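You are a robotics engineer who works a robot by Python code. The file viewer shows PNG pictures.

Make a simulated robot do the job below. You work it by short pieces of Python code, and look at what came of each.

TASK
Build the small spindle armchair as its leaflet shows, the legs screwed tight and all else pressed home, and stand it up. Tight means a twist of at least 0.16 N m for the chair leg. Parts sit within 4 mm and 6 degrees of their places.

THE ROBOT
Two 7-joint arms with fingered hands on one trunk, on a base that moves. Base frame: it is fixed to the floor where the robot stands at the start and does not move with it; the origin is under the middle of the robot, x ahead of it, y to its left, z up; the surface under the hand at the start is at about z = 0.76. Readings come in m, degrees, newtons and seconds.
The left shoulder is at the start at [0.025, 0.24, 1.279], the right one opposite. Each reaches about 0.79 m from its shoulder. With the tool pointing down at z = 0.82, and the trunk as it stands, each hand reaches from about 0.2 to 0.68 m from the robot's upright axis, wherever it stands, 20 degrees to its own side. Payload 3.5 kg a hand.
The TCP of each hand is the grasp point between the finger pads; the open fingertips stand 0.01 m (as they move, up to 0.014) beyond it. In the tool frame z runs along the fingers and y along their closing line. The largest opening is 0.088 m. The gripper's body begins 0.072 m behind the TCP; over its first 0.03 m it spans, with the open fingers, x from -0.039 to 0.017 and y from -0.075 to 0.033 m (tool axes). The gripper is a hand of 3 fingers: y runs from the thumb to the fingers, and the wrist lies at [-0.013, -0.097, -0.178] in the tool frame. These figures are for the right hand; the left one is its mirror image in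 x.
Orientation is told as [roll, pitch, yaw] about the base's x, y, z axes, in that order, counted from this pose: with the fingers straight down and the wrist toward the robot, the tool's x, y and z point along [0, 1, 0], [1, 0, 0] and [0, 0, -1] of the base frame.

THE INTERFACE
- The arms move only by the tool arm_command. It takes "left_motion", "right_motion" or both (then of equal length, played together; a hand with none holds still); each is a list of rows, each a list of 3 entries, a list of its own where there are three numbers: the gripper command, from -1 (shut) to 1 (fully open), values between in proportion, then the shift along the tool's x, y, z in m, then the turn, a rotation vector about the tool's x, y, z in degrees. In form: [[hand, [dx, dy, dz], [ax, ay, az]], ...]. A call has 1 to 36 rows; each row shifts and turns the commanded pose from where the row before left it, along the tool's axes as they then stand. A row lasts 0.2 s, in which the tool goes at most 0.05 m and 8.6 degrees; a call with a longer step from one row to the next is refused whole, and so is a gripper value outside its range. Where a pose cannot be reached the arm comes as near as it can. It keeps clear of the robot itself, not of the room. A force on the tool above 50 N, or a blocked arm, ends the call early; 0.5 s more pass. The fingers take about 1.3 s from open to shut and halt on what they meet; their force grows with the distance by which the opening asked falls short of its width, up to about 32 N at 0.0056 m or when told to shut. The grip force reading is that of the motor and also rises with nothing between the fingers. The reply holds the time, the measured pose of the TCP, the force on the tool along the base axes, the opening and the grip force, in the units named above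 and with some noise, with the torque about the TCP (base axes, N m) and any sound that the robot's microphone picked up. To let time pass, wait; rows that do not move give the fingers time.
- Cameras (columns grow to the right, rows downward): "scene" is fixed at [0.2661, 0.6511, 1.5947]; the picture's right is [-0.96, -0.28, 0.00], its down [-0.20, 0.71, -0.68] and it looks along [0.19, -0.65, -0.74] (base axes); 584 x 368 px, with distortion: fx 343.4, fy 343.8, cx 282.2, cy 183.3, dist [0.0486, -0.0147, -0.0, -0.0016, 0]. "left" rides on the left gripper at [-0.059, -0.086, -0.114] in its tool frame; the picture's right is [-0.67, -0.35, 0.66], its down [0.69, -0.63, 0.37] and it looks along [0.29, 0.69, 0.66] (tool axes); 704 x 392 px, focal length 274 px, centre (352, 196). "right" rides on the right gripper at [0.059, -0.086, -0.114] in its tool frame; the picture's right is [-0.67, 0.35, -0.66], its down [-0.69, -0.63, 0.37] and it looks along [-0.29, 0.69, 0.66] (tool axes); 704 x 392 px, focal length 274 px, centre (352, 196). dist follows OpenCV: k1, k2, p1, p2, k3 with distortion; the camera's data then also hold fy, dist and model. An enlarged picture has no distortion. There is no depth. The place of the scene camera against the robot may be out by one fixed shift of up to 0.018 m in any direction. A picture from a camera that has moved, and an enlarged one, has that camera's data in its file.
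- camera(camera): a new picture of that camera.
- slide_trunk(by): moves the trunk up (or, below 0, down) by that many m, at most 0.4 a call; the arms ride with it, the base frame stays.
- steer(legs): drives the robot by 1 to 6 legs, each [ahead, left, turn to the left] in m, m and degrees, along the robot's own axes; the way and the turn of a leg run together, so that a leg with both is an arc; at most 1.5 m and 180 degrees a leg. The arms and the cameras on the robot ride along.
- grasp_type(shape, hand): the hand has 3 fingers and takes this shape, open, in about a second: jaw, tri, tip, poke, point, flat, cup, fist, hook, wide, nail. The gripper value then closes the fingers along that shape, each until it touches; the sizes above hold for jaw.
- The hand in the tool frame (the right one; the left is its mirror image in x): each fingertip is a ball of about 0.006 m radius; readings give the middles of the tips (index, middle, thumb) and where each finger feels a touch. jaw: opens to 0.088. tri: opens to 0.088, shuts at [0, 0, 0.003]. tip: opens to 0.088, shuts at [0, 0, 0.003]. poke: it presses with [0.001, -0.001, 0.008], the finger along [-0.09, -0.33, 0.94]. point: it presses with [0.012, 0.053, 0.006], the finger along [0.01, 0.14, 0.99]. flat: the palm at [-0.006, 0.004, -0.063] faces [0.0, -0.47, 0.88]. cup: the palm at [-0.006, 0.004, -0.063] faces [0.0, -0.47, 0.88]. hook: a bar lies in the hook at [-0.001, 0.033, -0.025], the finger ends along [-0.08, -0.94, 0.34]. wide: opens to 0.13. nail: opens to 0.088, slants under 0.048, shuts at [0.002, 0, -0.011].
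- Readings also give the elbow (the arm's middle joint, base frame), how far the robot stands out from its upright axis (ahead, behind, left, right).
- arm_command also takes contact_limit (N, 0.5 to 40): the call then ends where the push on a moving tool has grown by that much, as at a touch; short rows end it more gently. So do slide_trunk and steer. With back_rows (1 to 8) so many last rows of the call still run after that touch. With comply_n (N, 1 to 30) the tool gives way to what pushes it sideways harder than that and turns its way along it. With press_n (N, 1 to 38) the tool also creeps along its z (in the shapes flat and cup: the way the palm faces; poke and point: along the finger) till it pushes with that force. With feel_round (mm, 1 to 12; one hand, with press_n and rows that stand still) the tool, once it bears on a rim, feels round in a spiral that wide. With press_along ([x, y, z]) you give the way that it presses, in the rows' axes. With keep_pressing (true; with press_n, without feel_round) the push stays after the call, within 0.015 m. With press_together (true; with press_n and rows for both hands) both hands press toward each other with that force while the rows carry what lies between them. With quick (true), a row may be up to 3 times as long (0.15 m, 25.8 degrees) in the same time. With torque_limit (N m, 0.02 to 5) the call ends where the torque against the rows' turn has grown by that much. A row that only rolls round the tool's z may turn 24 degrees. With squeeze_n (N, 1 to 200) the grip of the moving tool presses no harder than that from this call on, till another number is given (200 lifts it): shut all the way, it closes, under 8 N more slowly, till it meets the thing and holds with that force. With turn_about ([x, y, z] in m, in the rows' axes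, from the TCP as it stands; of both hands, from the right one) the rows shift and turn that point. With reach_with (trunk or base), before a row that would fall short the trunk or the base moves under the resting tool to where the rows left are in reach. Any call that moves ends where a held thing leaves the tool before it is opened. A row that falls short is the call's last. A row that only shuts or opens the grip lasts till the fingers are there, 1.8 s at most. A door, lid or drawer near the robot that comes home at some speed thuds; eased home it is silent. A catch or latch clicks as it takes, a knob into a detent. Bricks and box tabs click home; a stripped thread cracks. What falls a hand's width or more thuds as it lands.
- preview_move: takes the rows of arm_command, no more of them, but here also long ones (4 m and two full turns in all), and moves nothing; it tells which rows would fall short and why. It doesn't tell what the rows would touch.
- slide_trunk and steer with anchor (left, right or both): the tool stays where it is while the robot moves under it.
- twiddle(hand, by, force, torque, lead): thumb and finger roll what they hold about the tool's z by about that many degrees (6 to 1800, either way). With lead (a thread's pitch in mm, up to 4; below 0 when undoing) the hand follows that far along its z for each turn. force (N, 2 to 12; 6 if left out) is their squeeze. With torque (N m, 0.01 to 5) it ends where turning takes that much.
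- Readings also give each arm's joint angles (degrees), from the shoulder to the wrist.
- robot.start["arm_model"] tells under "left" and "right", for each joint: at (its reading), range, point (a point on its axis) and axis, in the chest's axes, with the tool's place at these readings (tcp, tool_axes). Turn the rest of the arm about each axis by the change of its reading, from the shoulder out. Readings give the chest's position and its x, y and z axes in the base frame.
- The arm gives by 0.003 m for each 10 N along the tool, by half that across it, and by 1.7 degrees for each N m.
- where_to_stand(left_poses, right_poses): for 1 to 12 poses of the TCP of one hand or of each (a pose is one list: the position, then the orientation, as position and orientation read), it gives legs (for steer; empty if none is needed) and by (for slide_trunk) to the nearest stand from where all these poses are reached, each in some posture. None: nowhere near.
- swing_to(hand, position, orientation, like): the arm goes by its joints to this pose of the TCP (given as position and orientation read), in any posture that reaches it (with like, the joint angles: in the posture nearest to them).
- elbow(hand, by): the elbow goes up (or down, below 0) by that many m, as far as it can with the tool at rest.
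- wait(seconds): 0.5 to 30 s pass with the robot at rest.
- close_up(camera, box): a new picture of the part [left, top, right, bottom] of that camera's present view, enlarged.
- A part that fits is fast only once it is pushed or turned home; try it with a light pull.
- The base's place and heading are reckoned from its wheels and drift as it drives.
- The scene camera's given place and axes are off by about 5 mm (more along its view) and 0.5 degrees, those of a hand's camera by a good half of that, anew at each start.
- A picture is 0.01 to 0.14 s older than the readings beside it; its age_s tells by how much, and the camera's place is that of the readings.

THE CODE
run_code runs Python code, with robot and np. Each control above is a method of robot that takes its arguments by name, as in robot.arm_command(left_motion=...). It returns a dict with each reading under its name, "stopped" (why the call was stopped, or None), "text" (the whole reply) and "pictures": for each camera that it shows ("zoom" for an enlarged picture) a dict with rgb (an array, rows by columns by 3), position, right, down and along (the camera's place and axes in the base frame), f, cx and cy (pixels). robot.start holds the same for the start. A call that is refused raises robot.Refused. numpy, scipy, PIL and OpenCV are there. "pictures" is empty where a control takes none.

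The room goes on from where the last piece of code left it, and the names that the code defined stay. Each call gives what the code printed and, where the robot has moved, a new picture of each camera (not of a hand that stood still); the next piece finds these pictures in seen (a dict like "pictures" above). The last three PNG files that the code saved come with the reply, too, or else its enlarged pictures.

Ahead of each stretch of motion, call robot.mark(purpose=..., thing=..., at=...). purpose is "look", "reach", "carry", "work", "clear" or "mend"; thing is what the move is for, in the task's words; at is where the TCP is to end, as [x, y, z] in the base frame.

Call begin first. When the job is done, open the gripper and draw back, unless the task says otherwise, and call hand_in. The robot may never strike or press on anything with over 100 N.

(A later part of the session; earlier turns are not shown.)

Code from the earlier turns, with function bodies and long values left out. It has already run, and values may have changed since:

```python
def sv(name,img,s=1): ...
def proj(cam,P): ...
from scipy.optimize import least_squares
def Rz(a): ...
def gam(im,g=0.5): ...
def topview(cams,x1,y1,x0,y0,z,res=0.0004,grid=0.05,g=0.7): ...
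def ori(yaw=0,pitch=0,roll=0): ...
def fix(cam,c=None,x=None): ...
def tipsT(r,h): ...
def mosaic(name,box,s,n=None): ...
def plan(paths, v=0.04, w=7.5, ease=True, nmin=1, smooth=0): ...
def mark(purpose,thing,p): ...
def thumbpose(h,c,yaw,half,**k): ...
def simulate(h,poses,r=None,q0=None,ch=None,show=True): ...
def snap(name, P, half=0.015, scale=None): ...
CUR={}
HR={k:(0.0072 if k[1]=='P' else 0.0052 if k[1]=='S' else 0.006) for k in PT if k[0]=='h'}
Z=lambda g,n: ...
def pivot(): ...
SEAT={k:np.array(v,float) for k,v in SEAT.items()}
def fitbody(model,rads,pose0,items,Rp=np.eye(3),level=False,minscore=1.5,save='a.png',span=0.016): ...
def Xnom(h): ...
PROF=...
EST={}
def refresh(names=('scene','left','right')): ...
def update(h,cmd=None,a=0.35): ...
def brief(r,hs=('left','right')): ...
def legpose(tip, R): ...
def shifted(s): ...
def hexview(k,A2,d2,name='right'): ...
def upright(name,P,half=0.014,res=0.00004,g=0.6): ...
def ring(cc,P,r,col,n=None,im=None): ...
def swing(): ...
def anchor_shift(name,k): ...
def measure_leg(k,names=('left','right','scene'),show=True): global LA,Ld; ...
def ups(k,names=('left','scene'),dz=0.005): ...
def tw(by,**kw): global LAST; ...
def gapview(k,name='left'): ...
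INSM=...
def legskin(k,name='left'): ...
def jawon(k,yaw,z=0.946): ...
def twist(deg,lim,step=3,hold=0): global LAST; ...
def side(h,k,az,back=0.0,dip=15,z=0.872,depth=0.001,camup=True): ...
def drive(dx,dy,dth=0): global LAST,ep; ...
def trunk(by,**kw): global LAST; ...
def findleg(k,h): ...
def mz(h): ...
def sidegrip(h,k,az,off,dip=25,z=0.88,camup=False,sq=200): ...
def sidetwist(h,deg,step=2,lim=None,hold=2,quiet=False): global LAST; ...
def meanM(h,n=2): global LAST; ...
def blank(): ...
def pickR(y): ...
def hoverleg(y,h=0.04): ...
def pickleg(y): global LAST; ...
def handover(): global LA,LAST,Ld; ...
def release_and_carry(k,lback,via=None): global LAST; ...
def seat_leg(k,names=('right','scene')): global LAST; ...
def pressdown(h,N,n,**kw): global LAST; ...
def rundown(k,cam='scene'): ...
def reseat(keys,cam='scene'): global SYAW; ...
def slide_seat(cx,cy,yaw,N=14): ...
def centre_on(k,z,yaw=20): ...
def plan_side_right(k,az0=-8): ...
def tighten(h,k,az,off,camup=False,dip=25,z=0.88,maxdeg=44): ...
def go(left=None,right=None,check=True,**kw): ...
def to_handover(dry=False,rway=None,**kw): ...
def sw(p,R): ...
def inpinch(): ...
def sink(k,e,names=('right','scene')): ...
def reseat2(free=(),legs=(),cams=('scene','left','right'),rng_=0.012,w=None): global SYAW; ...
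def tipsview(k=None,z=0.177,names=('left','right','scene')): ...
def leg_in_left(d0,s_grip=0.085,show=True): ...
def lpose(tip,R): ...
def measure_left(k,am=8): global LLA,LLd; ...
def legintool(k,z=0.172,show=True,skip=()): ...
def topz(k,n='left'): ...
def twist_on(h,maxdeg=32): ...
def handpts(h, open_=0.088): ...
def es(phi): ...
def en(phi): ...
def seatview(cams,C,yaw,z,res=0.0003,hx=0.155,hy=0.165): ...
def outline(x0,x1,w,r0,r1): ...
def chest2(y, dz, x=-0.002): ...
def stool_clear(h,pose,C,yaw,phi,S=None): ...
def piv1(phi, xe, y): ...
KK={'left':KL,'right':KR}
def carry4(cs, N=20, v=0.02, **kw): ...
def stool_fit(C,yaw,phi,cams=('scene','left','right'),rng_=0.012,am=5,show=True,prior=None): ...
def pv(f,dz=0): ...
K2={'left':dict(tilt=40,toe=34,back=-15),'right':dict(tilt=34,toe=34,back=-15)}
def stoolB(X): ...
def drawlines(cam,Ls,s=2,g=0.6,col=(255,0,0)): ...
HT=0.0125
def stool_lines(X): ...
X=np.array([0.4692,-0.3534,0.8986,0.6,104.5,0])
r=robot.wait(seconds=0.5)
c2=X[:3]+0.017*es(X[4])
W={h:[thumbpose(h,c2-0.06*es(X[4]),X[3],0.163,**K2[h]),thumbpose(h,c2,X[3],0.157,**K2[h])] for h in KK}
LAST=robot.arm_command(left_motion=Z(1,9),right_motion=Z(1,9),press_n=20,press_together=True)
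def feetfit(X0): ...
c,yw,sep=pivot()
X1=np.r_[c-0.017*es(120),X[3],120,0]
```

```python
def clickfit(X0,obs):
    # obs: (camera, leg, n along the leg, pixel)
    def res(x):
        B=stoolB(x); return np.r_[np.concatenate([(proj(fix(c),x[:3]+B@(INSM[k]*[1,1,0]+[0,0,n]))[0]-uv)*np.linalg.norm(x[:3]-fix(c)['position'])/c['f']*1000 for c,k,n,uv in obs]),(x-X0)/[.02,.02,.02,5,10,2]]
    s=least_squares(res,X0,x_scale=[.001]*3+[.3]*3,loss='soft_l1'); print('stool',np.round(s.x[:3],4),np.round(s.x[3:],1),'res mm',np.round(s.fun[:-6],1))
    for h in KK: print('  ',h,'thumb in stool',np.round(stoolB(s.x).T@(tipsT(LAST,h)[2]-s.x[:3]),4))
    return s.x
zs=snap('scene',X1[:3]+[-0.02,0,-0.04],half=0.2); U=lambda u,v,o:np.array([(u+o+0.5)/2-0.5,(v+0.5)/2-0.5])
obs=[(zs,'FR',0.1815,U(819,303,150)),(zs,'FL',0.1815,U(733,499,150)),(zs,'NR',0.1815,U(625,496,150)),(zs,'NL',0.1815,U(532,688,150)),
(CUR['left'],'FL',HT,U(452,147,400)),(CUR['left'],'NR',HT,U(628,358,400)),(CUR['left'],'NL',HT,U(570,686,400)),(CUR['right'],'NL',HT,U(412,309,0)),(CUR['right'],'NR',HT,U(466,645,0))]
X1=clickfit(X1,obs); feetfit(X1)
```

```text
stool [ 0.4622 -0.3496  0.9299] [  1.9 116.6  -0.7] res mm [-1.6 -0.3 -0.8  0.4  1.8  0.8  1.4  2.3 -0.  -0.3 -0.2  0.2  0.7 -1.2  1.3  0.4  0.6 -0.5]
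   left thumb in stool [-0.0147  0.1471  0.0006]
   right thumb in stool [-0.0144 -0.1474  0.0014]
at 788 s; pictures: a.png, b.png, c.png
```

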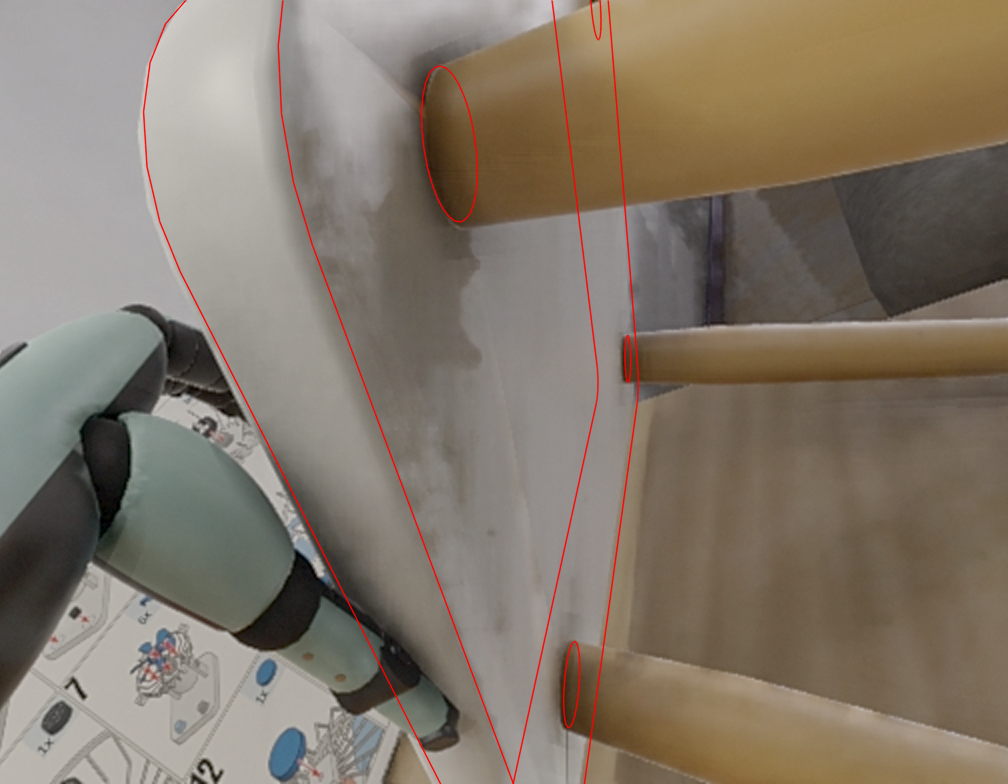

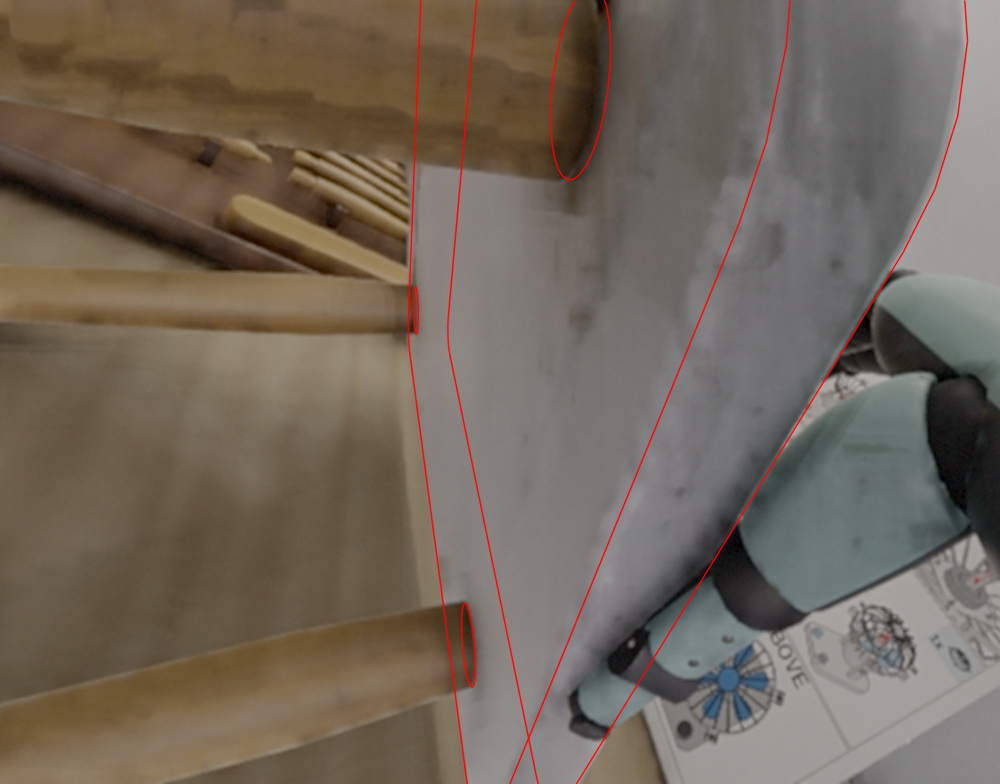

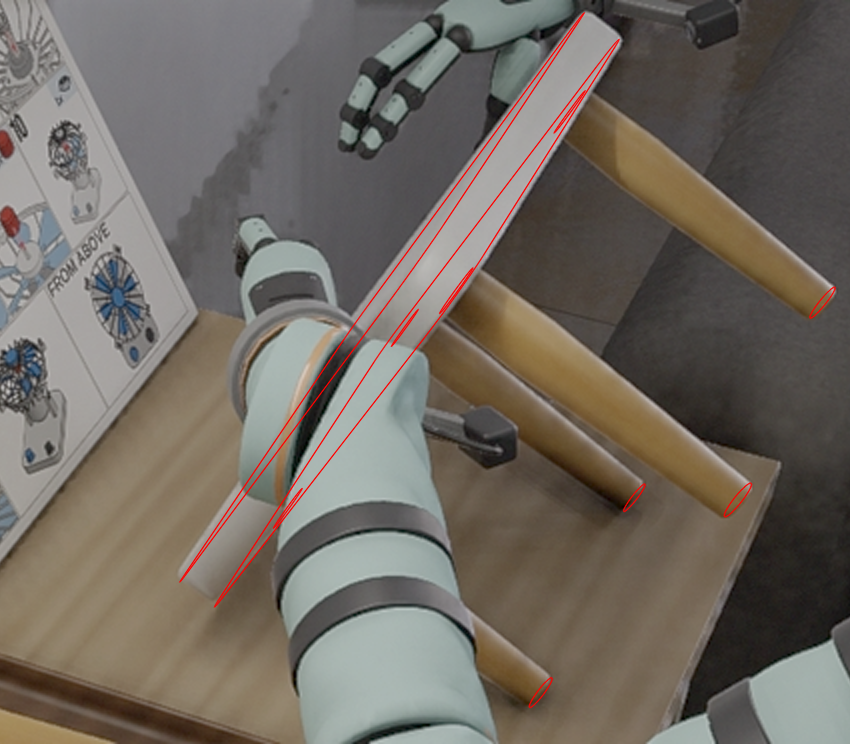

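```python
c,yw,sep=pivot(); cs=[(np.array([0.46,-0.34,0.942]),0.5,12),(np.array([0.448,-0.33,0.958]),0,26)]
carry4(cs,dry=True,quiet=True); carry4(cs,N=20,v=0.014,w=4,hold=3)
c,yw,sep=pivot(); X2=np.r_[c-0.0145*es(150),yw+0.8,150,0]; feetfit(X2)
```

```text
left err 0.0002 margin 26 body 0.162 low elbow [0.1862 0.1782 0.9932] q end [ 29.  38. -43. 118.  32. -21.   7.]
    room clearance of forearm (0.164, array([0.218 , 0.1313, 1.0028]), 'table')
right err 0.0000 margin 30 body 0.186 low elbow [ 0.0733 -0.6565  0.9804] q end [  5.  41.   1. 114. 111. -51. -54.]
    room clearance of forearm (0.06, array([ 0.0733, -0.6565,  0.9804]), 'sofa')
5 rows; ['every row is in reach']
t 790.8 stopped: None | trunk [-0.284, 0.17]
  left T [ 0.4586 -0.2181  0.9976] rpy [ 24.9 -46.9 -73. ] F [ 0.1 18.8 -7.3] mean [ 0.17 20.47 -7.78] M [ 0.49 -0.07 -0.2 ] w 0.0869 grip 0.0 q [29, 38, -42, 118, 31, -22, 8]
     touch [None, None, [-0.0039, -0.049, 0.0035]]
  right T [ 0.4607 -0.4416  0.9915] rpy [-22.5 -41.5  69.7] F [ -0.5 -19.1  -7.1] mean [ -0.52 -19.99  -6.12] M [-0.42 -0.1   0.28] w 0.0857 grip 0.1 q [5, 42, 2, 114, 111, -51, -54]
     touch [None, None, [0.0034, -0.0505, 0.0015]]
   off target left [-0.   1.5  0.4] mm [-0.3  0.3  0.9] elbow [0.1755 0.1782 0.9952]
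   off target right [ 0.9 -3.6  0.2] mm [-0.1 -0.1 -0.4] elbow [ 0.0674 -0.6618  0.9827]
pivot (array([ 0.4476, -0.3311,  0.9569]), np.float64(-0.09679220667181636), np.float64(0.2923843704666823)) thumbs [-0.0009, -0.0521, 0.0007] [0.001, -0.0528, 0.002]
at 791 s; pictures: scene, right, left, a.png, b.png, c.png
```

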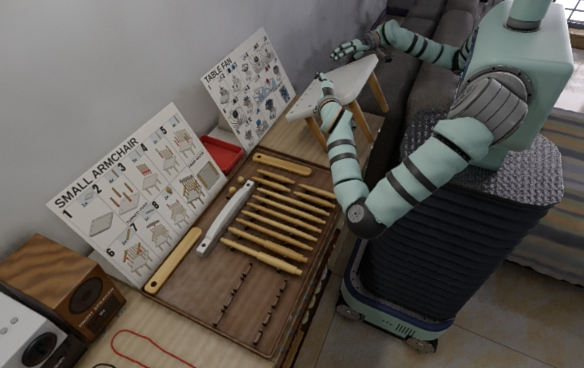

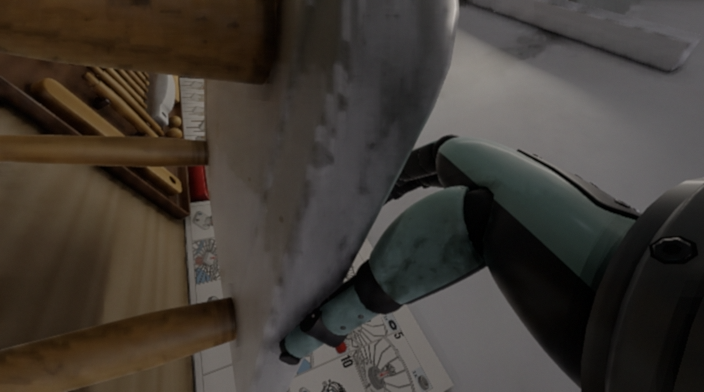

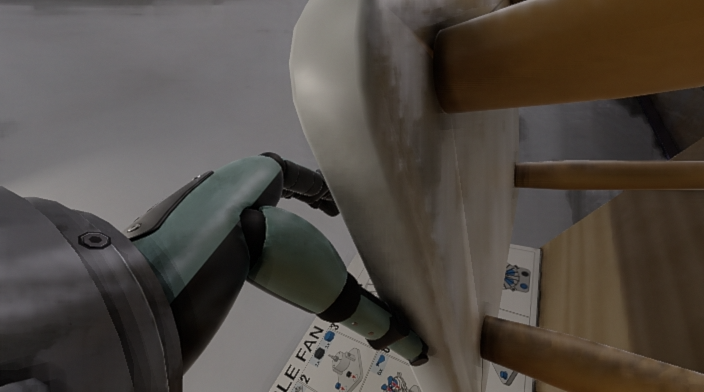

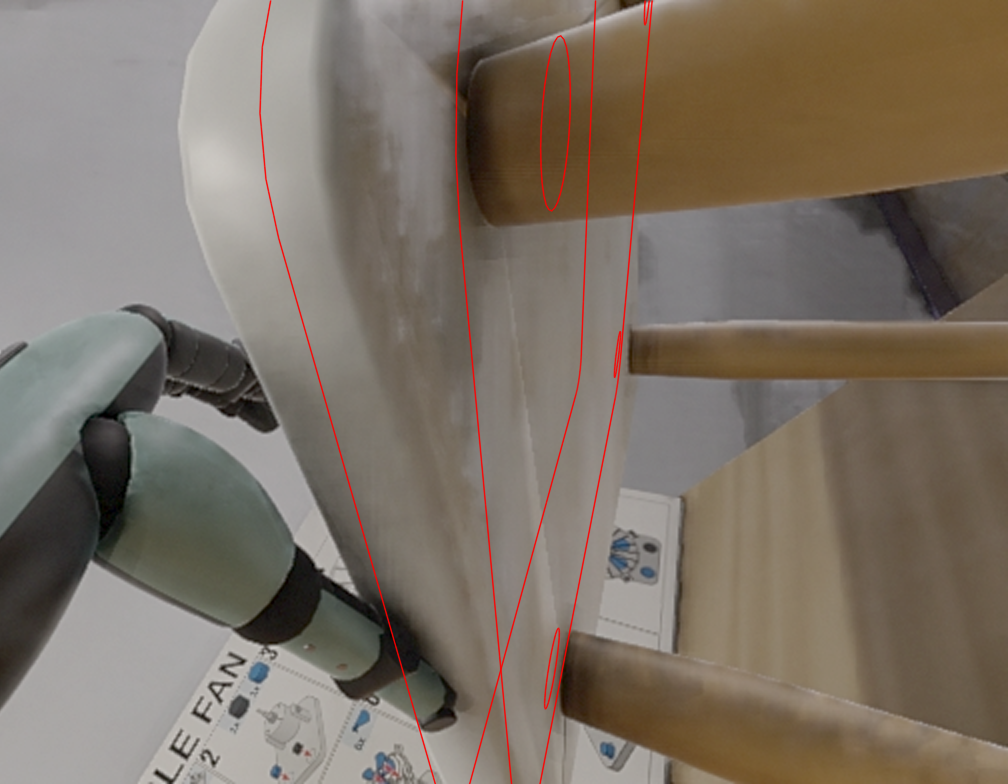

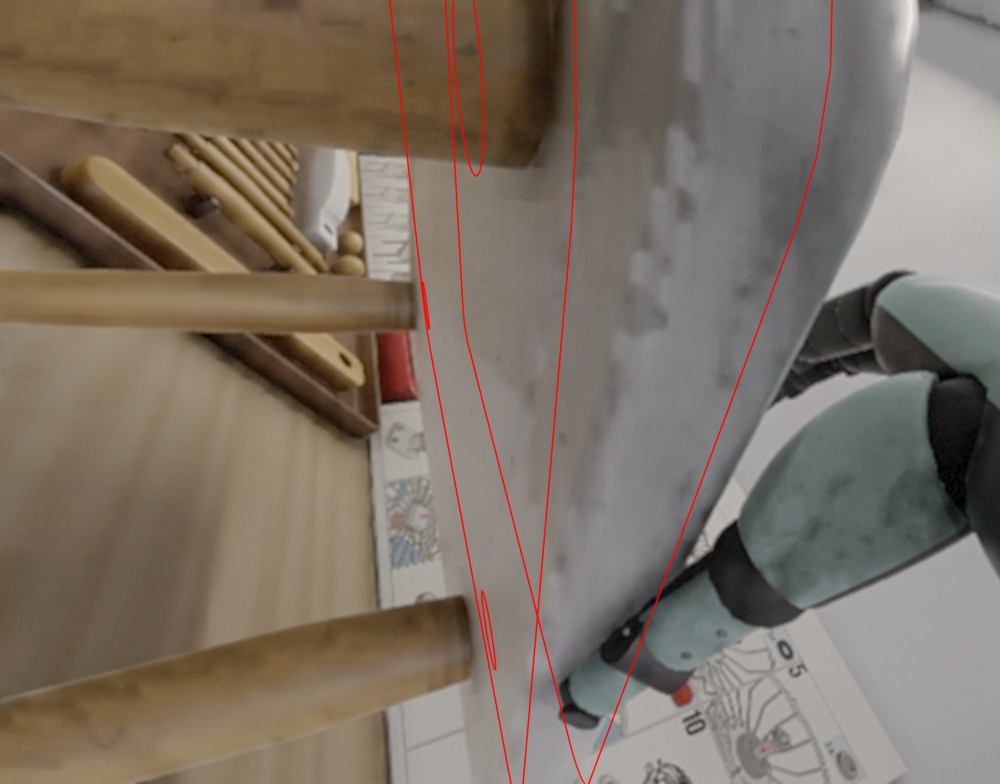

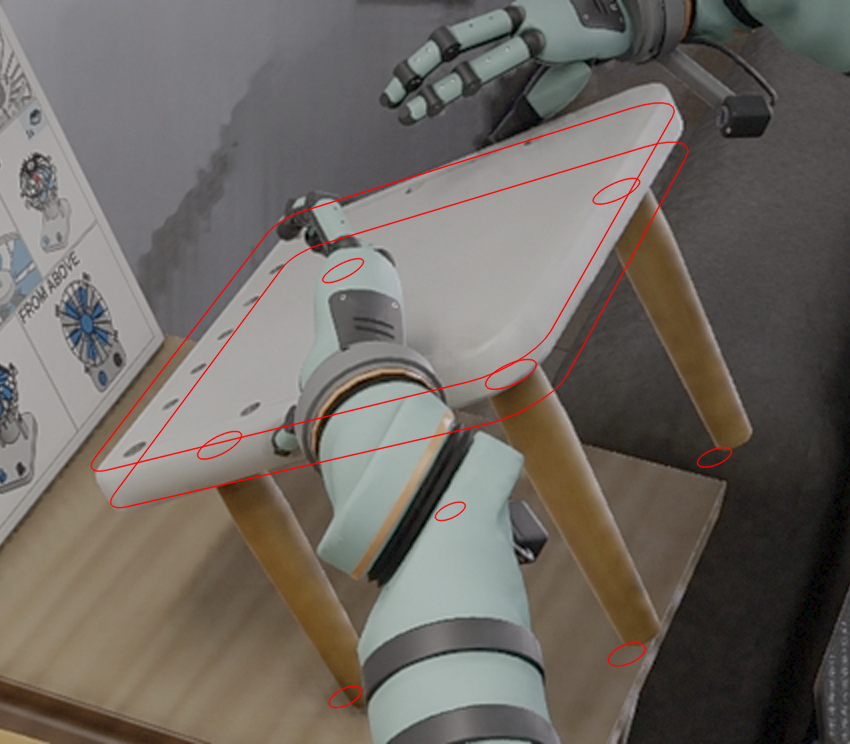

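```python
X2=np.r_[c-0.0145*es(144),yw+0.8,144,0]
obs=[(CUR['left'],'FL',HT,U(480,142,400)),(CUR['left'],'NR',HT,U(631,353,400)),(CUR['left'],'NL',HT,U(567,675,400)),(CUR['right'],'NL',HT,U(414,306,0)),(CUR['right'],'NR',HT,U(467,639,0)),(CUR['right'],'FR',HT,U(535,75,0))]
zs=snap('scene',c-0.0145*es(150)+[-0.02,0,-0.04],half=0.2); obs+=[(zs,'FR',0.1815,U(734,438,150)),(zs,'FL',0.1815,U(641,636,150))]
X2=clickfit(X2,obs)
for rot in (20,26,34):
    cs=[(np.array([0.44,-0.322,0.962]),0,rot*0.6),(np.array([0.43,-0.315,0.96]),0,rot),(np.array([0.422,-0.312,0.942]),0,rot)]
    print(rot); carry4(cs,dry=True,quiet=True)
```

```text
stool [ 0.4369 -0.3302  0.9659] [  0.2 144.6  -0.4] res mm [ 0.6  1.1 -0.1 -0.1 -0.3 -0.7  0.9 -0.3 -0.1 -2.6 -0.1  0.2  0.8  0.5  1.9 -0.9]
   left thumb in stool [-0.0133  0.1453  0.    ]
   right thumb in stool [-0.0146 -0.1471  0.0023]
20
left err 0.0001 margin 23 body 0.112 low elbow [0.1137 0.1838 0.9632] q end [ 15.  37. -41. 119.  11.   0.  -9.]
    room clearance of forearm (0.134, array([0.2589, 0.0063, 0.979 ]), 'table')
right err 0.0001 margin 25 body 0.151 low elbow [ 0.0116 -0.59    0.934 ] q end [ -5.  25.   6. 118. 119. -55. -86.]
    room clearance of forearm (0.017, array([ 0.0116, -0.59  ,  0.934 ]), 'sofa')
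5 rows; ['every row is in reach']
26
left err 0.0001 margin 24 body 0.102 low elbow [0.1048 0.18   0.9582] q end [ 13.  36. -41. 118.   6.   7. -14.]
    room clearance of forearm (0.123, array([0.2542, 0.0056, 0.9672]), 'table')
right err 0.0001 margin 26 body 0.141 low elbow [ 0.0046 -0.5709  0.9263] q end [ -6.  21.   8. 117. 124. -58. -95.]
    room clearance of forearm (0.016, array([ 0.02  , -0.588 ,  0.9325]), 'sofa')
6 rows; ['every row is in reach']
34
left err 0.0001 margin 25 body 0.092 low elbow [0.0953 0.1741 0.9522] q end [ 12.  35. -41. 115.  -0.  15. -21.]
    room clearance of forearm (0.106, array([ 0.289 , -0.038 ,  0.9511]), 'table')
right err 0.0001 margin 27 body 0.129 low elbow [-0.0011 -0.5478  0.9188] q end [  -7.   16.   10.  115.  131.  -64. -106.]
    room clearance of forearm (0.016, array([ 0.0241, -0.5873,  0.932 ]), 'sofa')
7 rows; ['every row is in reach']
at 791 s; pictures: scene, 2053_zoom.png
```

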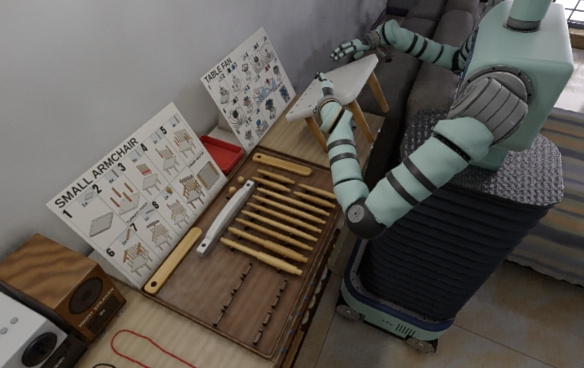

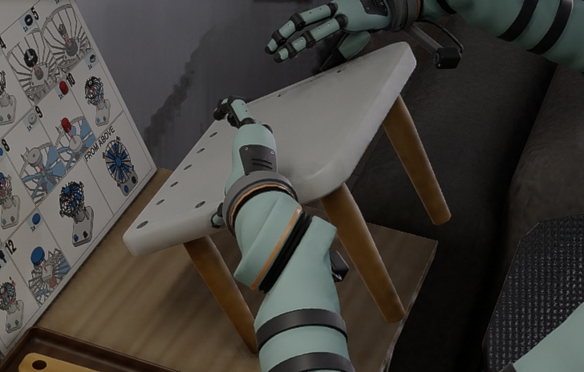

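```python
cs=[(np.array([0.442,-0.324,0.9635]),0,12),(np.array([0.432,-0.316,0.9625]),0,23),(np.array([0.424,-0.312,0.956]),0,31)]
carry4(cs,N=20,v=0.014,w=4,hold=2)
c,yw,sep=pivot(); X3=np.r_[c-0.014*es(176),yw+0.3,176,0]; feetfit(X3)
```

```text
t 793.7 stopped: None | trunk [-0.284, 0.17]
  left T [ 0.4116 -0.2239  0.9993] rpy [  71.6  -47.7 -108.1] F [1.3 1.4 6.6] mean [0.53 1.58 4.36] M [ 0.29 -0.08 -0.01] w 0.0814 grip 0.1 q [14, 31, -42, 117, 3, 7, -18]
     touch [None, None, [0.0011, -0.0566, 0.006]]
  right T [ 0.4149 -0.3957  0.9972] rpy [-65.7 -44.9  99.3] F [ 1.  -1.9  4.7] mean [ 0.12 -1.56  4.15] M [-0.25 -0.05  0.01] w 0.0843 grip 0.1 q [-7, 16, 6, 120, 121, -56, -99]
     touch [None, None, [-0.001, -0.0565, 0.0049]]
   off target left [ -2.1 -24.    5.4] mm [-1.  -0.3 -0.2] elbow [0.1047 0.1566 0.9452]
   off target right [-1.6 27.5  3.9] mm [ 0.3 -0.3 -0.7] elbow [ 0.0026 -0.5498  0.9186]
pivot (array([ 0.4242, -0.3113,  0.9641]), np.float64(-0.42973389278173874), np.float64(0.24111288924951635)) thumbs [0.0035, -0.0499, 0.0015] [-0.0033, -0.0498, 0.0012]
at 794 s; pictures: scene, right, left, a.png, b.png, c.png
```

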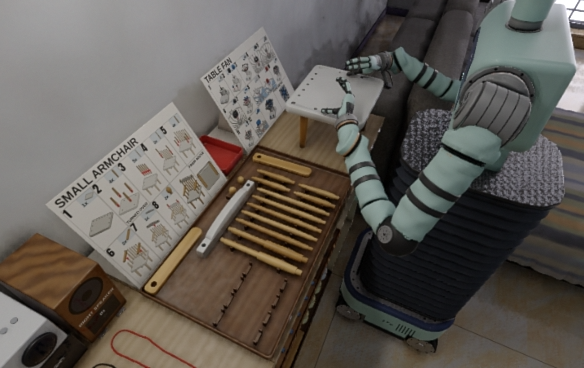

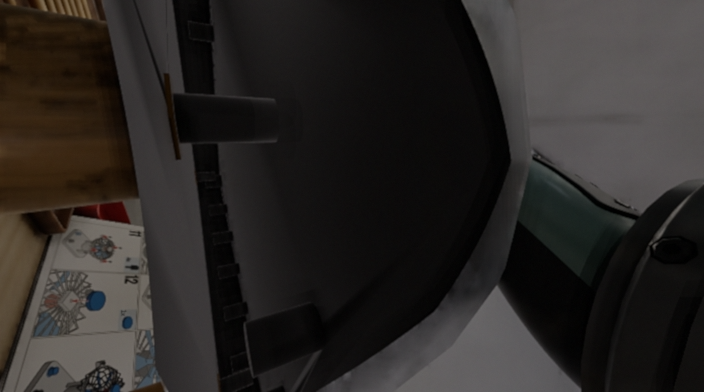

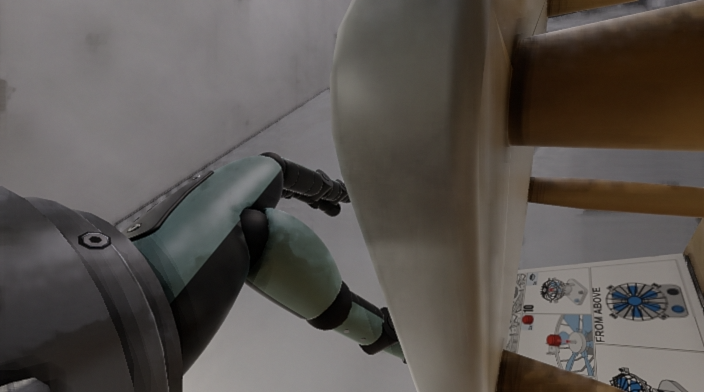

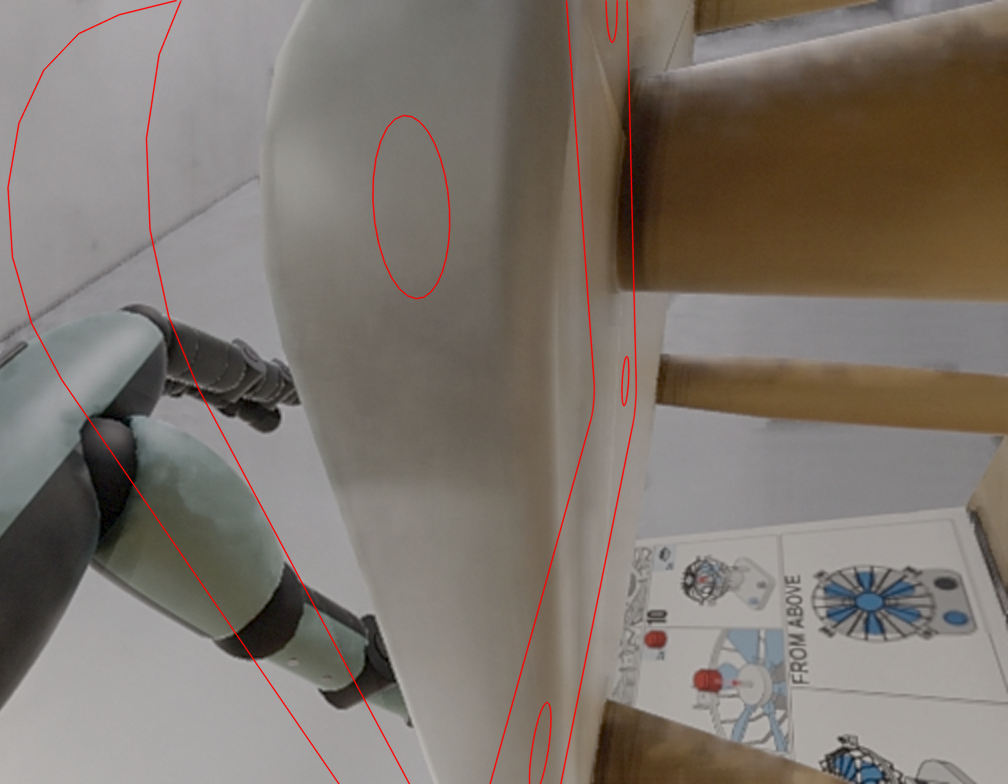

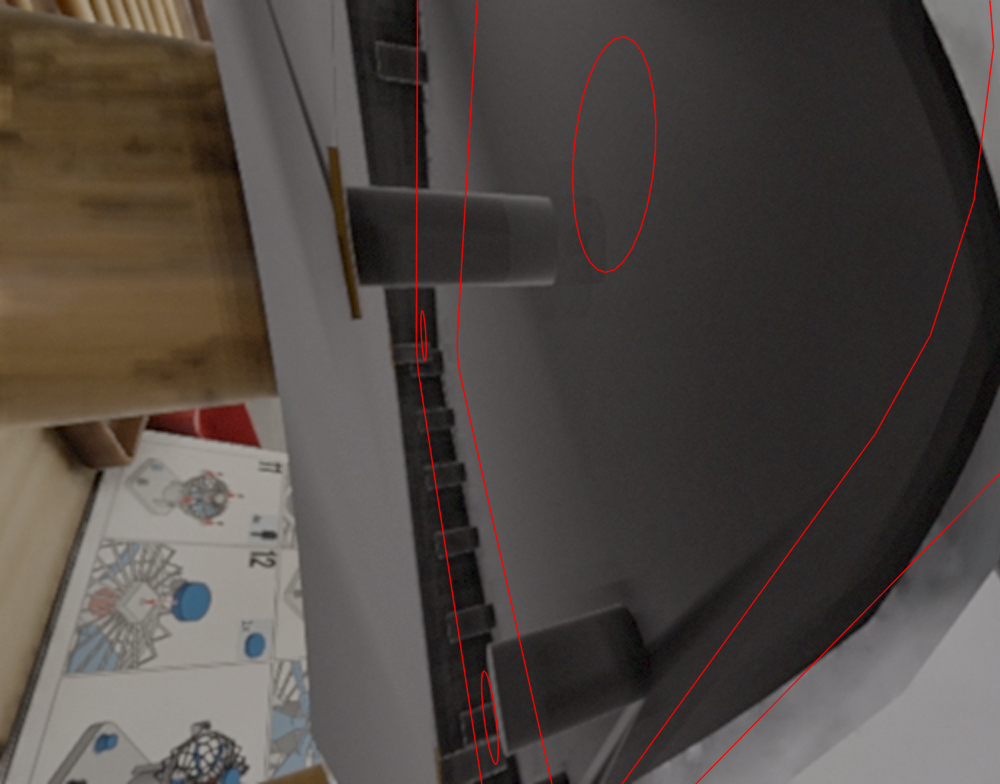

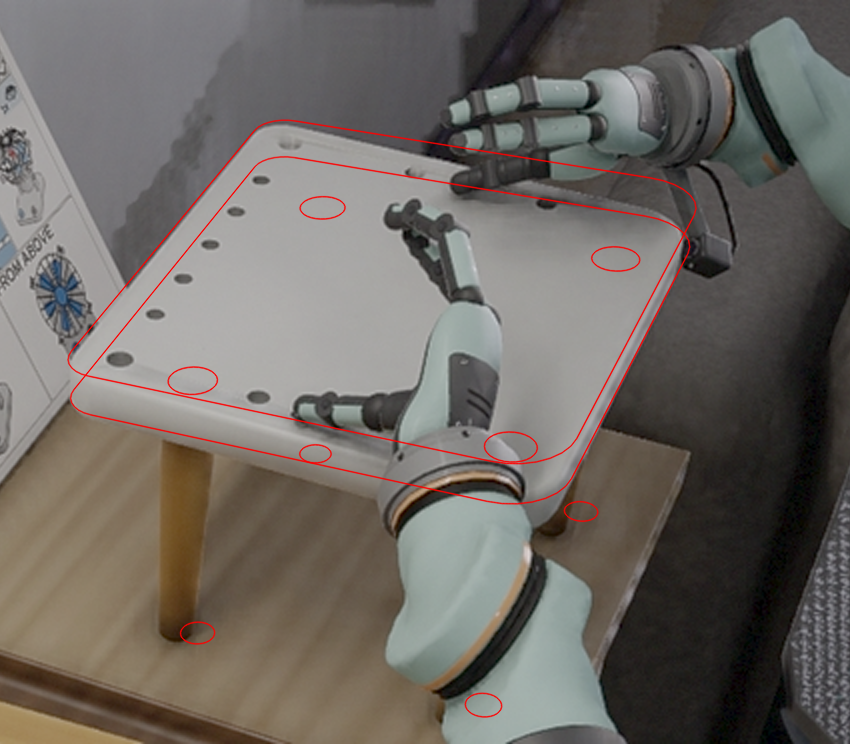

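```python
print([l for l in LAST['text'].split('\n') if l.split(':')[0] not in robot.start])
mark('clear','seat',EST['left'][0]+[0,0.05,0.05])
W={h:[(EST[h][0]+[0,s*0.008,0.008],EST[h][1]),(EST[h][0]+[0,s*0.035,0.03],EST[h][1])] for h,s in (('left',1),('right',-1))}
go(left=W['left'],right=W['right'],v=0.012)
print(SEAT,HR); print(PROF)
```

```text
['left_mean force: [0.79, 1.47, 4.36]', 'left_touch: [-, -, [0.0011, -0.0566, 0.006]]', 'right_mean force: [-0.15, -1.56, 4.15]', 'right_touch: [-, -, [-0.001, -0.0565, 0.0049]]', "left joints allow a turn about the tool's z of: [180.0, -60.0]", "right joints allow a turn about the tool's z of: [150.0, -320.0]", 'stops so far: 1']
t 795.6 stopped: None | trunk [-0.284, 0.17]
  left T [ 0.412  -0.1895  1.0269] rpy [  71.2  -48.  -107.9] F [-0.4  0.1  0.4] M [ 0.04 -0.    0.  ] w 0.0818 grip 0.1 q [14, 38, -38, 123, 6, 6, -14]
  right T [ 0.4163 -0.4306  1.0263] rpy [-65.3 -45.3  99.1] F [0.5 0.2 0. ] M [-0.02 -0.   -0.03] w 0.0803 grip 0.1 q [-6, 22, 11, 122, 126, -57, -94]
   off target left [ 0.8 -1.8 -2.6] mm [-0.2  0.4 -0.1] elbow [0.1066 0.1896 0.9647]
   off target right [ 1.5 -0.2 -0.4] mm [0.5 0.3 0.1] elbow [ 0.008  -0.5825  0.9318]
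{'hP1': array([0.   , 0.122, 0.   ]), 'hP2': array([ 0.   , -0.122,  0.   ]), 'hA1': array([-0.0765,  0.122 ,  0.    ]), 'hA2': array([-0.1545,  0.122 ,  0.    ]), 'hA3': array([-0.0765, -0.122 ,  0.    ]), 'hA4': array([-0.1545, -0.122 ,  0.    ]), 'hS1': array([0.   , 0.076, 0.   ]), 'hS2': array([0.   , 0.038, 0.   ]), 'hS3': array([0., 0., 0.]), 'hS4': array([ 0.   , -0.038,  0.   ]), 'hS5': array([ 0.   , -0.076,  0.   ])} {'hP1': 0.0072, 'hS1': 0.0052, 'hS4': 0.0052, 'hS5': 0.0052, 'hP2': 0.0072, 'hS2': 0.0052, 'hS3': 0.0052, 'hA1': 0.006, 'hA2': 0.006, 'hA4': 0.006, 'hA3': 0.006}
{'leg': array([[0.    , 0.0105],
       [0.122 , 0.0149],
       [0.173 , 0.0133],
       [0.1731, 0.0039],
       [0.1855, 0.0039]]), 'spindle': array([[0.    , 0.005 ],
       [0.015 , 0.005 ],
       [0.0151, 0.0064],
       [0.075 , 0.008 ],
       [0.231 , 0.0058],
       [0.2311, 0.0045],
       [0.2425, 0.0045]]), 'post': array([[0.    , 0.007 ],
       [0.015 , 0.007 ],
       [0.0151, 0.0095],
       [0.055 , 0.011 ],
       [0.127 , 0.0103],
       [0.1271, 0.0075],
       [0.232 , 0.0075],
       [0.2321, 0.006 ],
       [0.246 , 0.006 ]]), 'short': array([[0.    , 0.0058],
       [0.015 , 0.0058],
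       [0.0151, 0.0078],
       [0.045 , 0.0098],
       [0.126 , 0.0062],
       [0.1261, 0.0045],
       [0.137 , 0.0045]])}
at 796 s; pictures: scene, right, left
```

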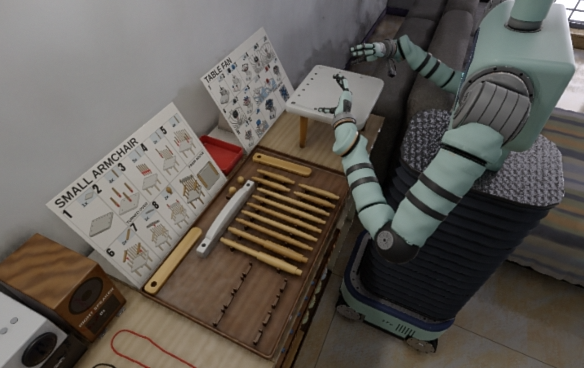

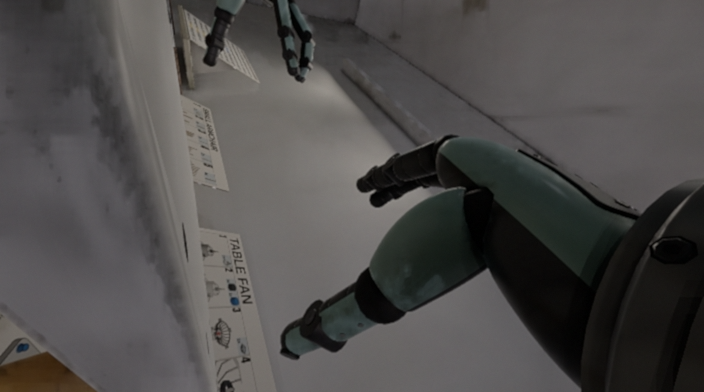

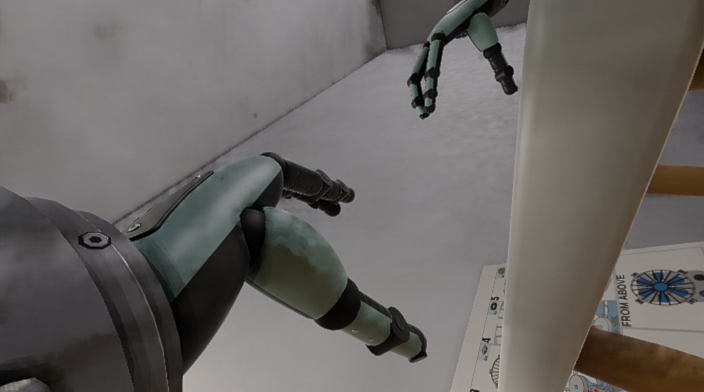

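```python
refresh(); z=snap('scene',np.array([0.42,-0.31,0.956]),half=0.17); sv('c.png',topview([z],0.6,-0.13,0.25,-0.49,0.956,res=0.0004))
SP,ob=fitbody(SEAT,HR,(np.array([0.527,-0.316,0.956]),Rz(0)),[('scene',k) for k in SEAT],level=0.001,span=0.018); print(SP[0],np.degrees(np.arctan2(SP[1][1,0],SP[1][0,0])))
m=mosaic('scene',[40,95,232,300],6); sv('b.png',gam(m['rgb'],0.8))
```

```text
fit shift [ 2.9 -9.5  0.7] turn [ 0.   -0.01  0.05] res mm {'scenehP1': 0.1, 'scenehA1': 0.6, 'scenehA3': 0.3, 'scenehA4': 0.4, 'scenehS1': 0.2, 'scenehS2': 0.3, 'scenehS3': 0.3, 'scenehS4': 0.3, 'scenehS5': 0.4}
[ 0.5299 -0.3255  0.9567] 0.05494890808199801
at 805 s; pictures: c.png, a.png, b.png
```

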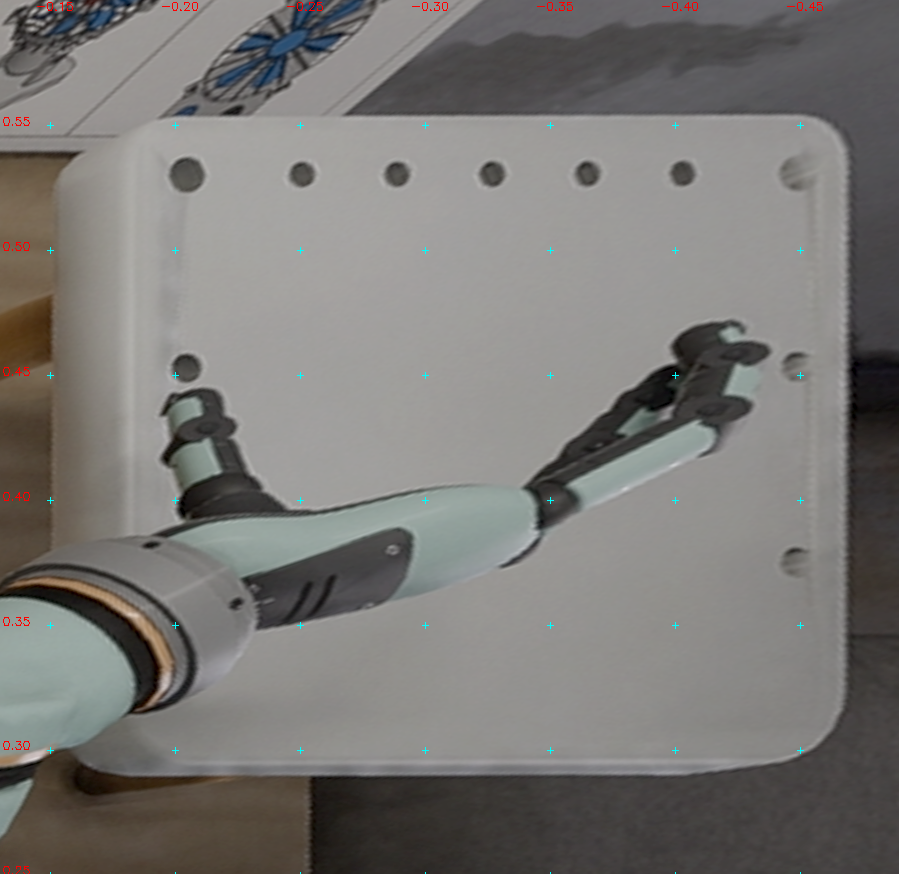

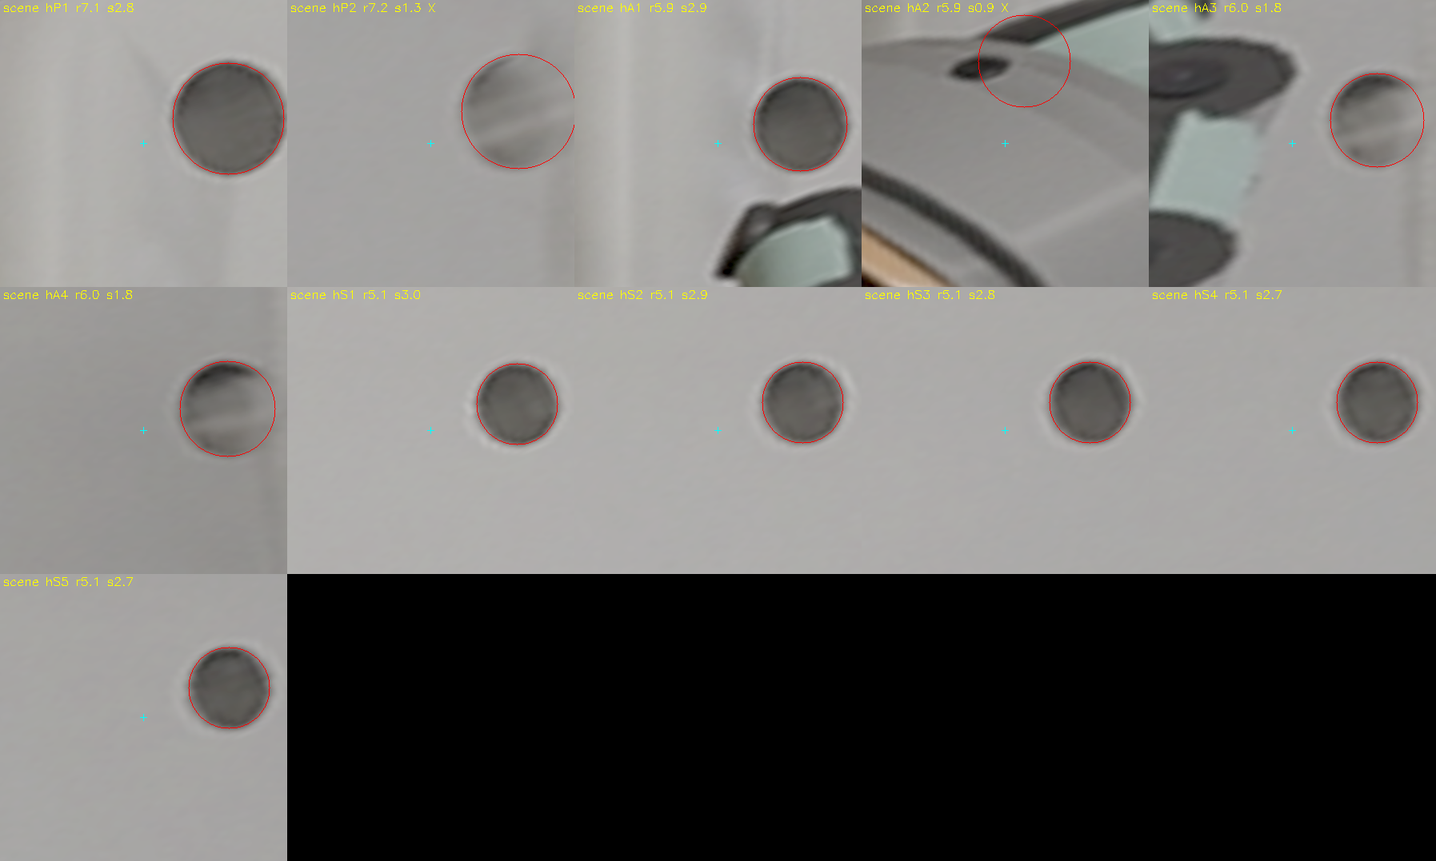

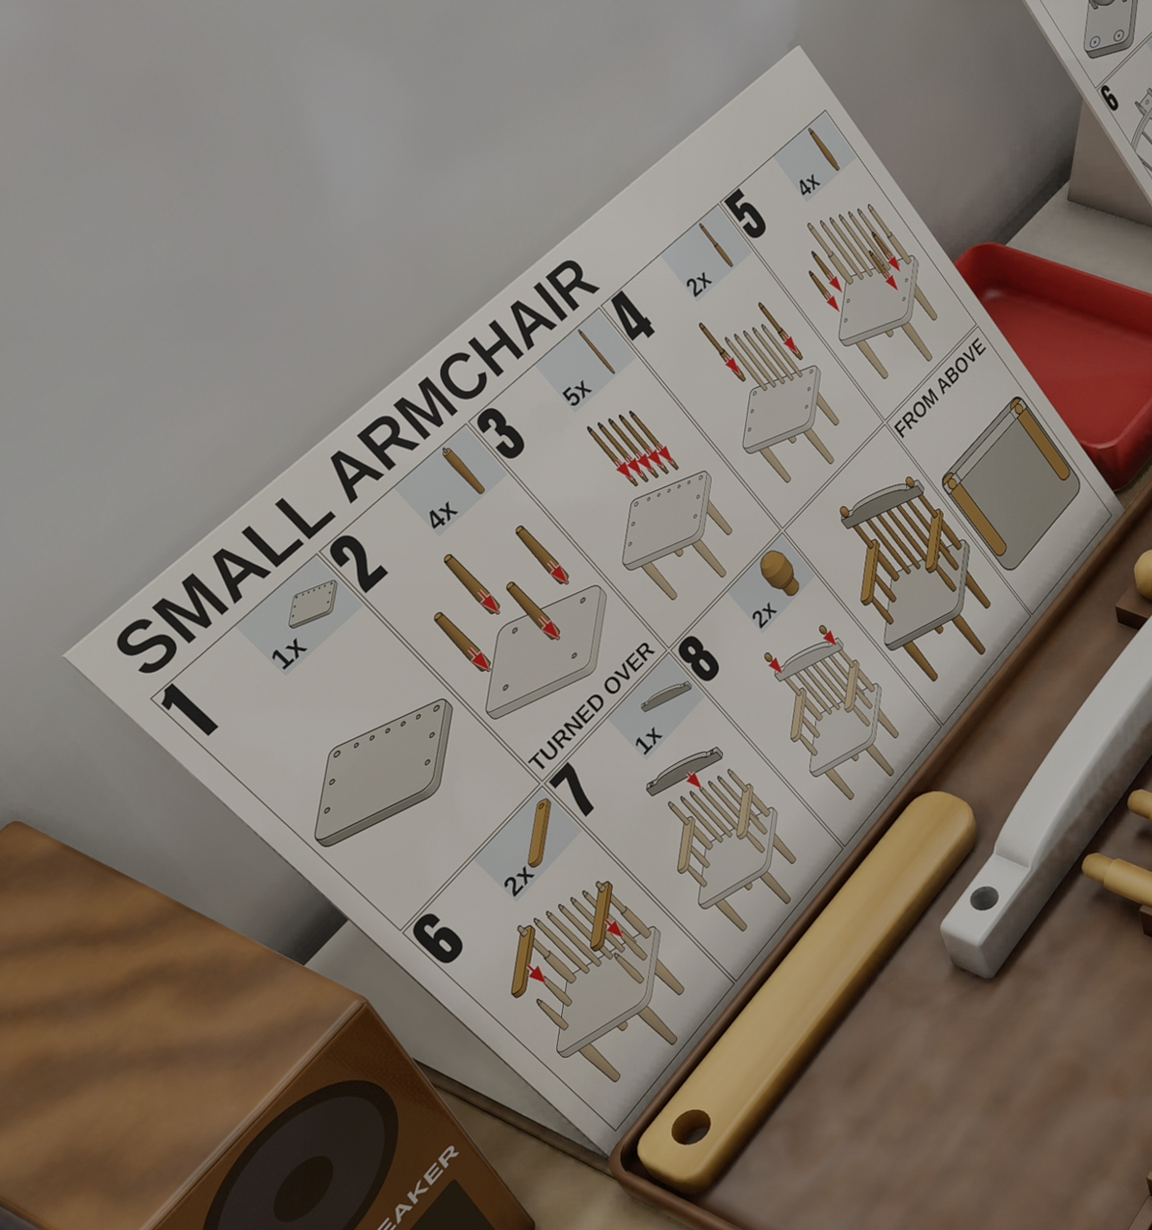

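```python
def HOLE(k): return SP[0]+SP[1]@SEAT[k]
CR=np.array([[-0.67,0.35,-0.66],[-0.69,-0.63,0.37],[-0.29,0.69,0.66]])
def uv_right(pose,P):
    p,R=pose; t,Rc=Xnom('right'); c=(np.atleast_2d(P)-(p+R@t))@(R@Rc); return np.round(np.c_[352+274*c[:,0]/c[:,2],196+274*c[:,1]/c[:,2]]).astype(int).tolist()
pts=[HOLE(k) for k in ('hP1','hS3','hP2','hA2','hA4')]+[HOLE(k)+[0,0,0.13] for k in ('hP1','hP2','hA4')]
for tcp,R in (((0.36,-0.57,1.10),ori(35,-20)),((0.37,-0.56,1.10),ori(40,-30)),((0.36,-0.56,1.08),ori(30,-35)),((0.36,-0.55,1.08),ori(45,-20,0)),((0.36,-0.55,1.07),ori(25,-20,20)),((0.36,-0.55,1.07),ori(25,-20,-20))):
    ps=(np.array(tcp),R); print(tcp,'z',np.round(R[:,2],2),'cam',np.round(ps[0]+R@Xnom('right')[0],3),uv_right(ps,pts)); simulate('right',plan({'right':[EST['right'],ps]})['right'])
```

```text
(0.36, -0.57, 1.1) z [ 0.28  0.2  -0.94] cam [ 0.228 -0.59   1.178] [[225, 80], [254, 136], [288, 202], [109, 28], [176, 203], [274, 16], [356, 144], [261, 108]]
right err 0.0001 margin 9 body 0.153 low elbow [ 0.0024 -0.5928  0.9383] q end [-29.  77.  42. 129. 117. -54.  -1.]
    room clearance of forearm (0.02, array([ 0.0024, -0.5928,  0.9383]), 'sofa')
(0.37, -0.56, 1.1) z [ 0.38  0.32 -0.87] cam [ 0.231 -0.599  1.156] [[213, 122], [240, 174], [274, 240], [100, 69], [152, 237], [265, 65], [345, 178], [254, 131]]
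right err 0.0000 margin 13 body 0.153 low elbow [ 0.0036 -0.5932  0.9383] q end [-25.  72.  36. 127. 124. -49. -18.]
    room clearance of forearm (0.02, array([ 0.0036, -0.5932,  0.9383]), 'sofa')
(0.36, -0.56, 1.08) z [ 0.5   0.29 -0.82] cam [ 0.213 -0.577  1.124] [[170, 101], [211, 159], [258, 226], [26, 36], [140, 231], [227, 37], [330, 158], [256, 112]]
right err 0.0000 margin 9 body 0.150 low elbow [ 0.0007 -0.5883  0.9362] q end [-30.  63.  35. 135. 104. -38.  -9.]
    room clearance of forearm (0.02, array([ 0.0007, -0.5883,  0.9362]), 'sofa')
(0.36, -0.55, 1.08) z [ 0.24  0.24 -0.94] cam [ 0.233 -0.593  1.158] [[272, 106], [293, 158], [320, 225], [178, 56], [214, 213], [323, 50], [394, 169], [308, 120]]
right err 0.0000 margin 12 body 0.153 low elbow [ 0.0038 -0.5937  0.9386] q end [-23.  78.  33. 127. 125. -55. -14.]
    room clearance of forearm (0.02, array([ 0.0038, -0.5937,  0.9386]), 'sofa')
(0.36, -0.55, 1.07) z [ 0.15  0.45 -0.88] cam [ 0.24  -0.588  1.16 ] [[228, 119], [271, 162], [323, 214], [112, 107], [217, 247], [253, 41], [372, 134], [267, 122]]
right err 0.0000 margin 12 body 0.151 low elbow [ 0.0035 -0.5893  0.9364] q end [-27.  77.  31. 125. 126. -48.  -0.]
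    room clearance of forearm (0.02, array([ 0.0035, -0.5893,  0.9364]), 'sofa')
(0.36, -0.55, 1.07) z [ 0.44 -0.17 -0.88] cam [ 0.22  -0.511  1.123] [[180, -58], [222, 47], [262, 146], [-32, -245], [143, 146], [276, -130], [360, 103], [311, 61]]
right err 0.0253 margin 3 body 0.149 low elbow [-0.0015 -0.5856  0.9352] q end [-63.  97.  55. 141.  44. -38.  60.]
    room clearance of forearm (0.02, array([-0.0015, -0.5856,  0.9352]), 'sofa')
at 805 s; pictures: none, as the robot has not moved
```

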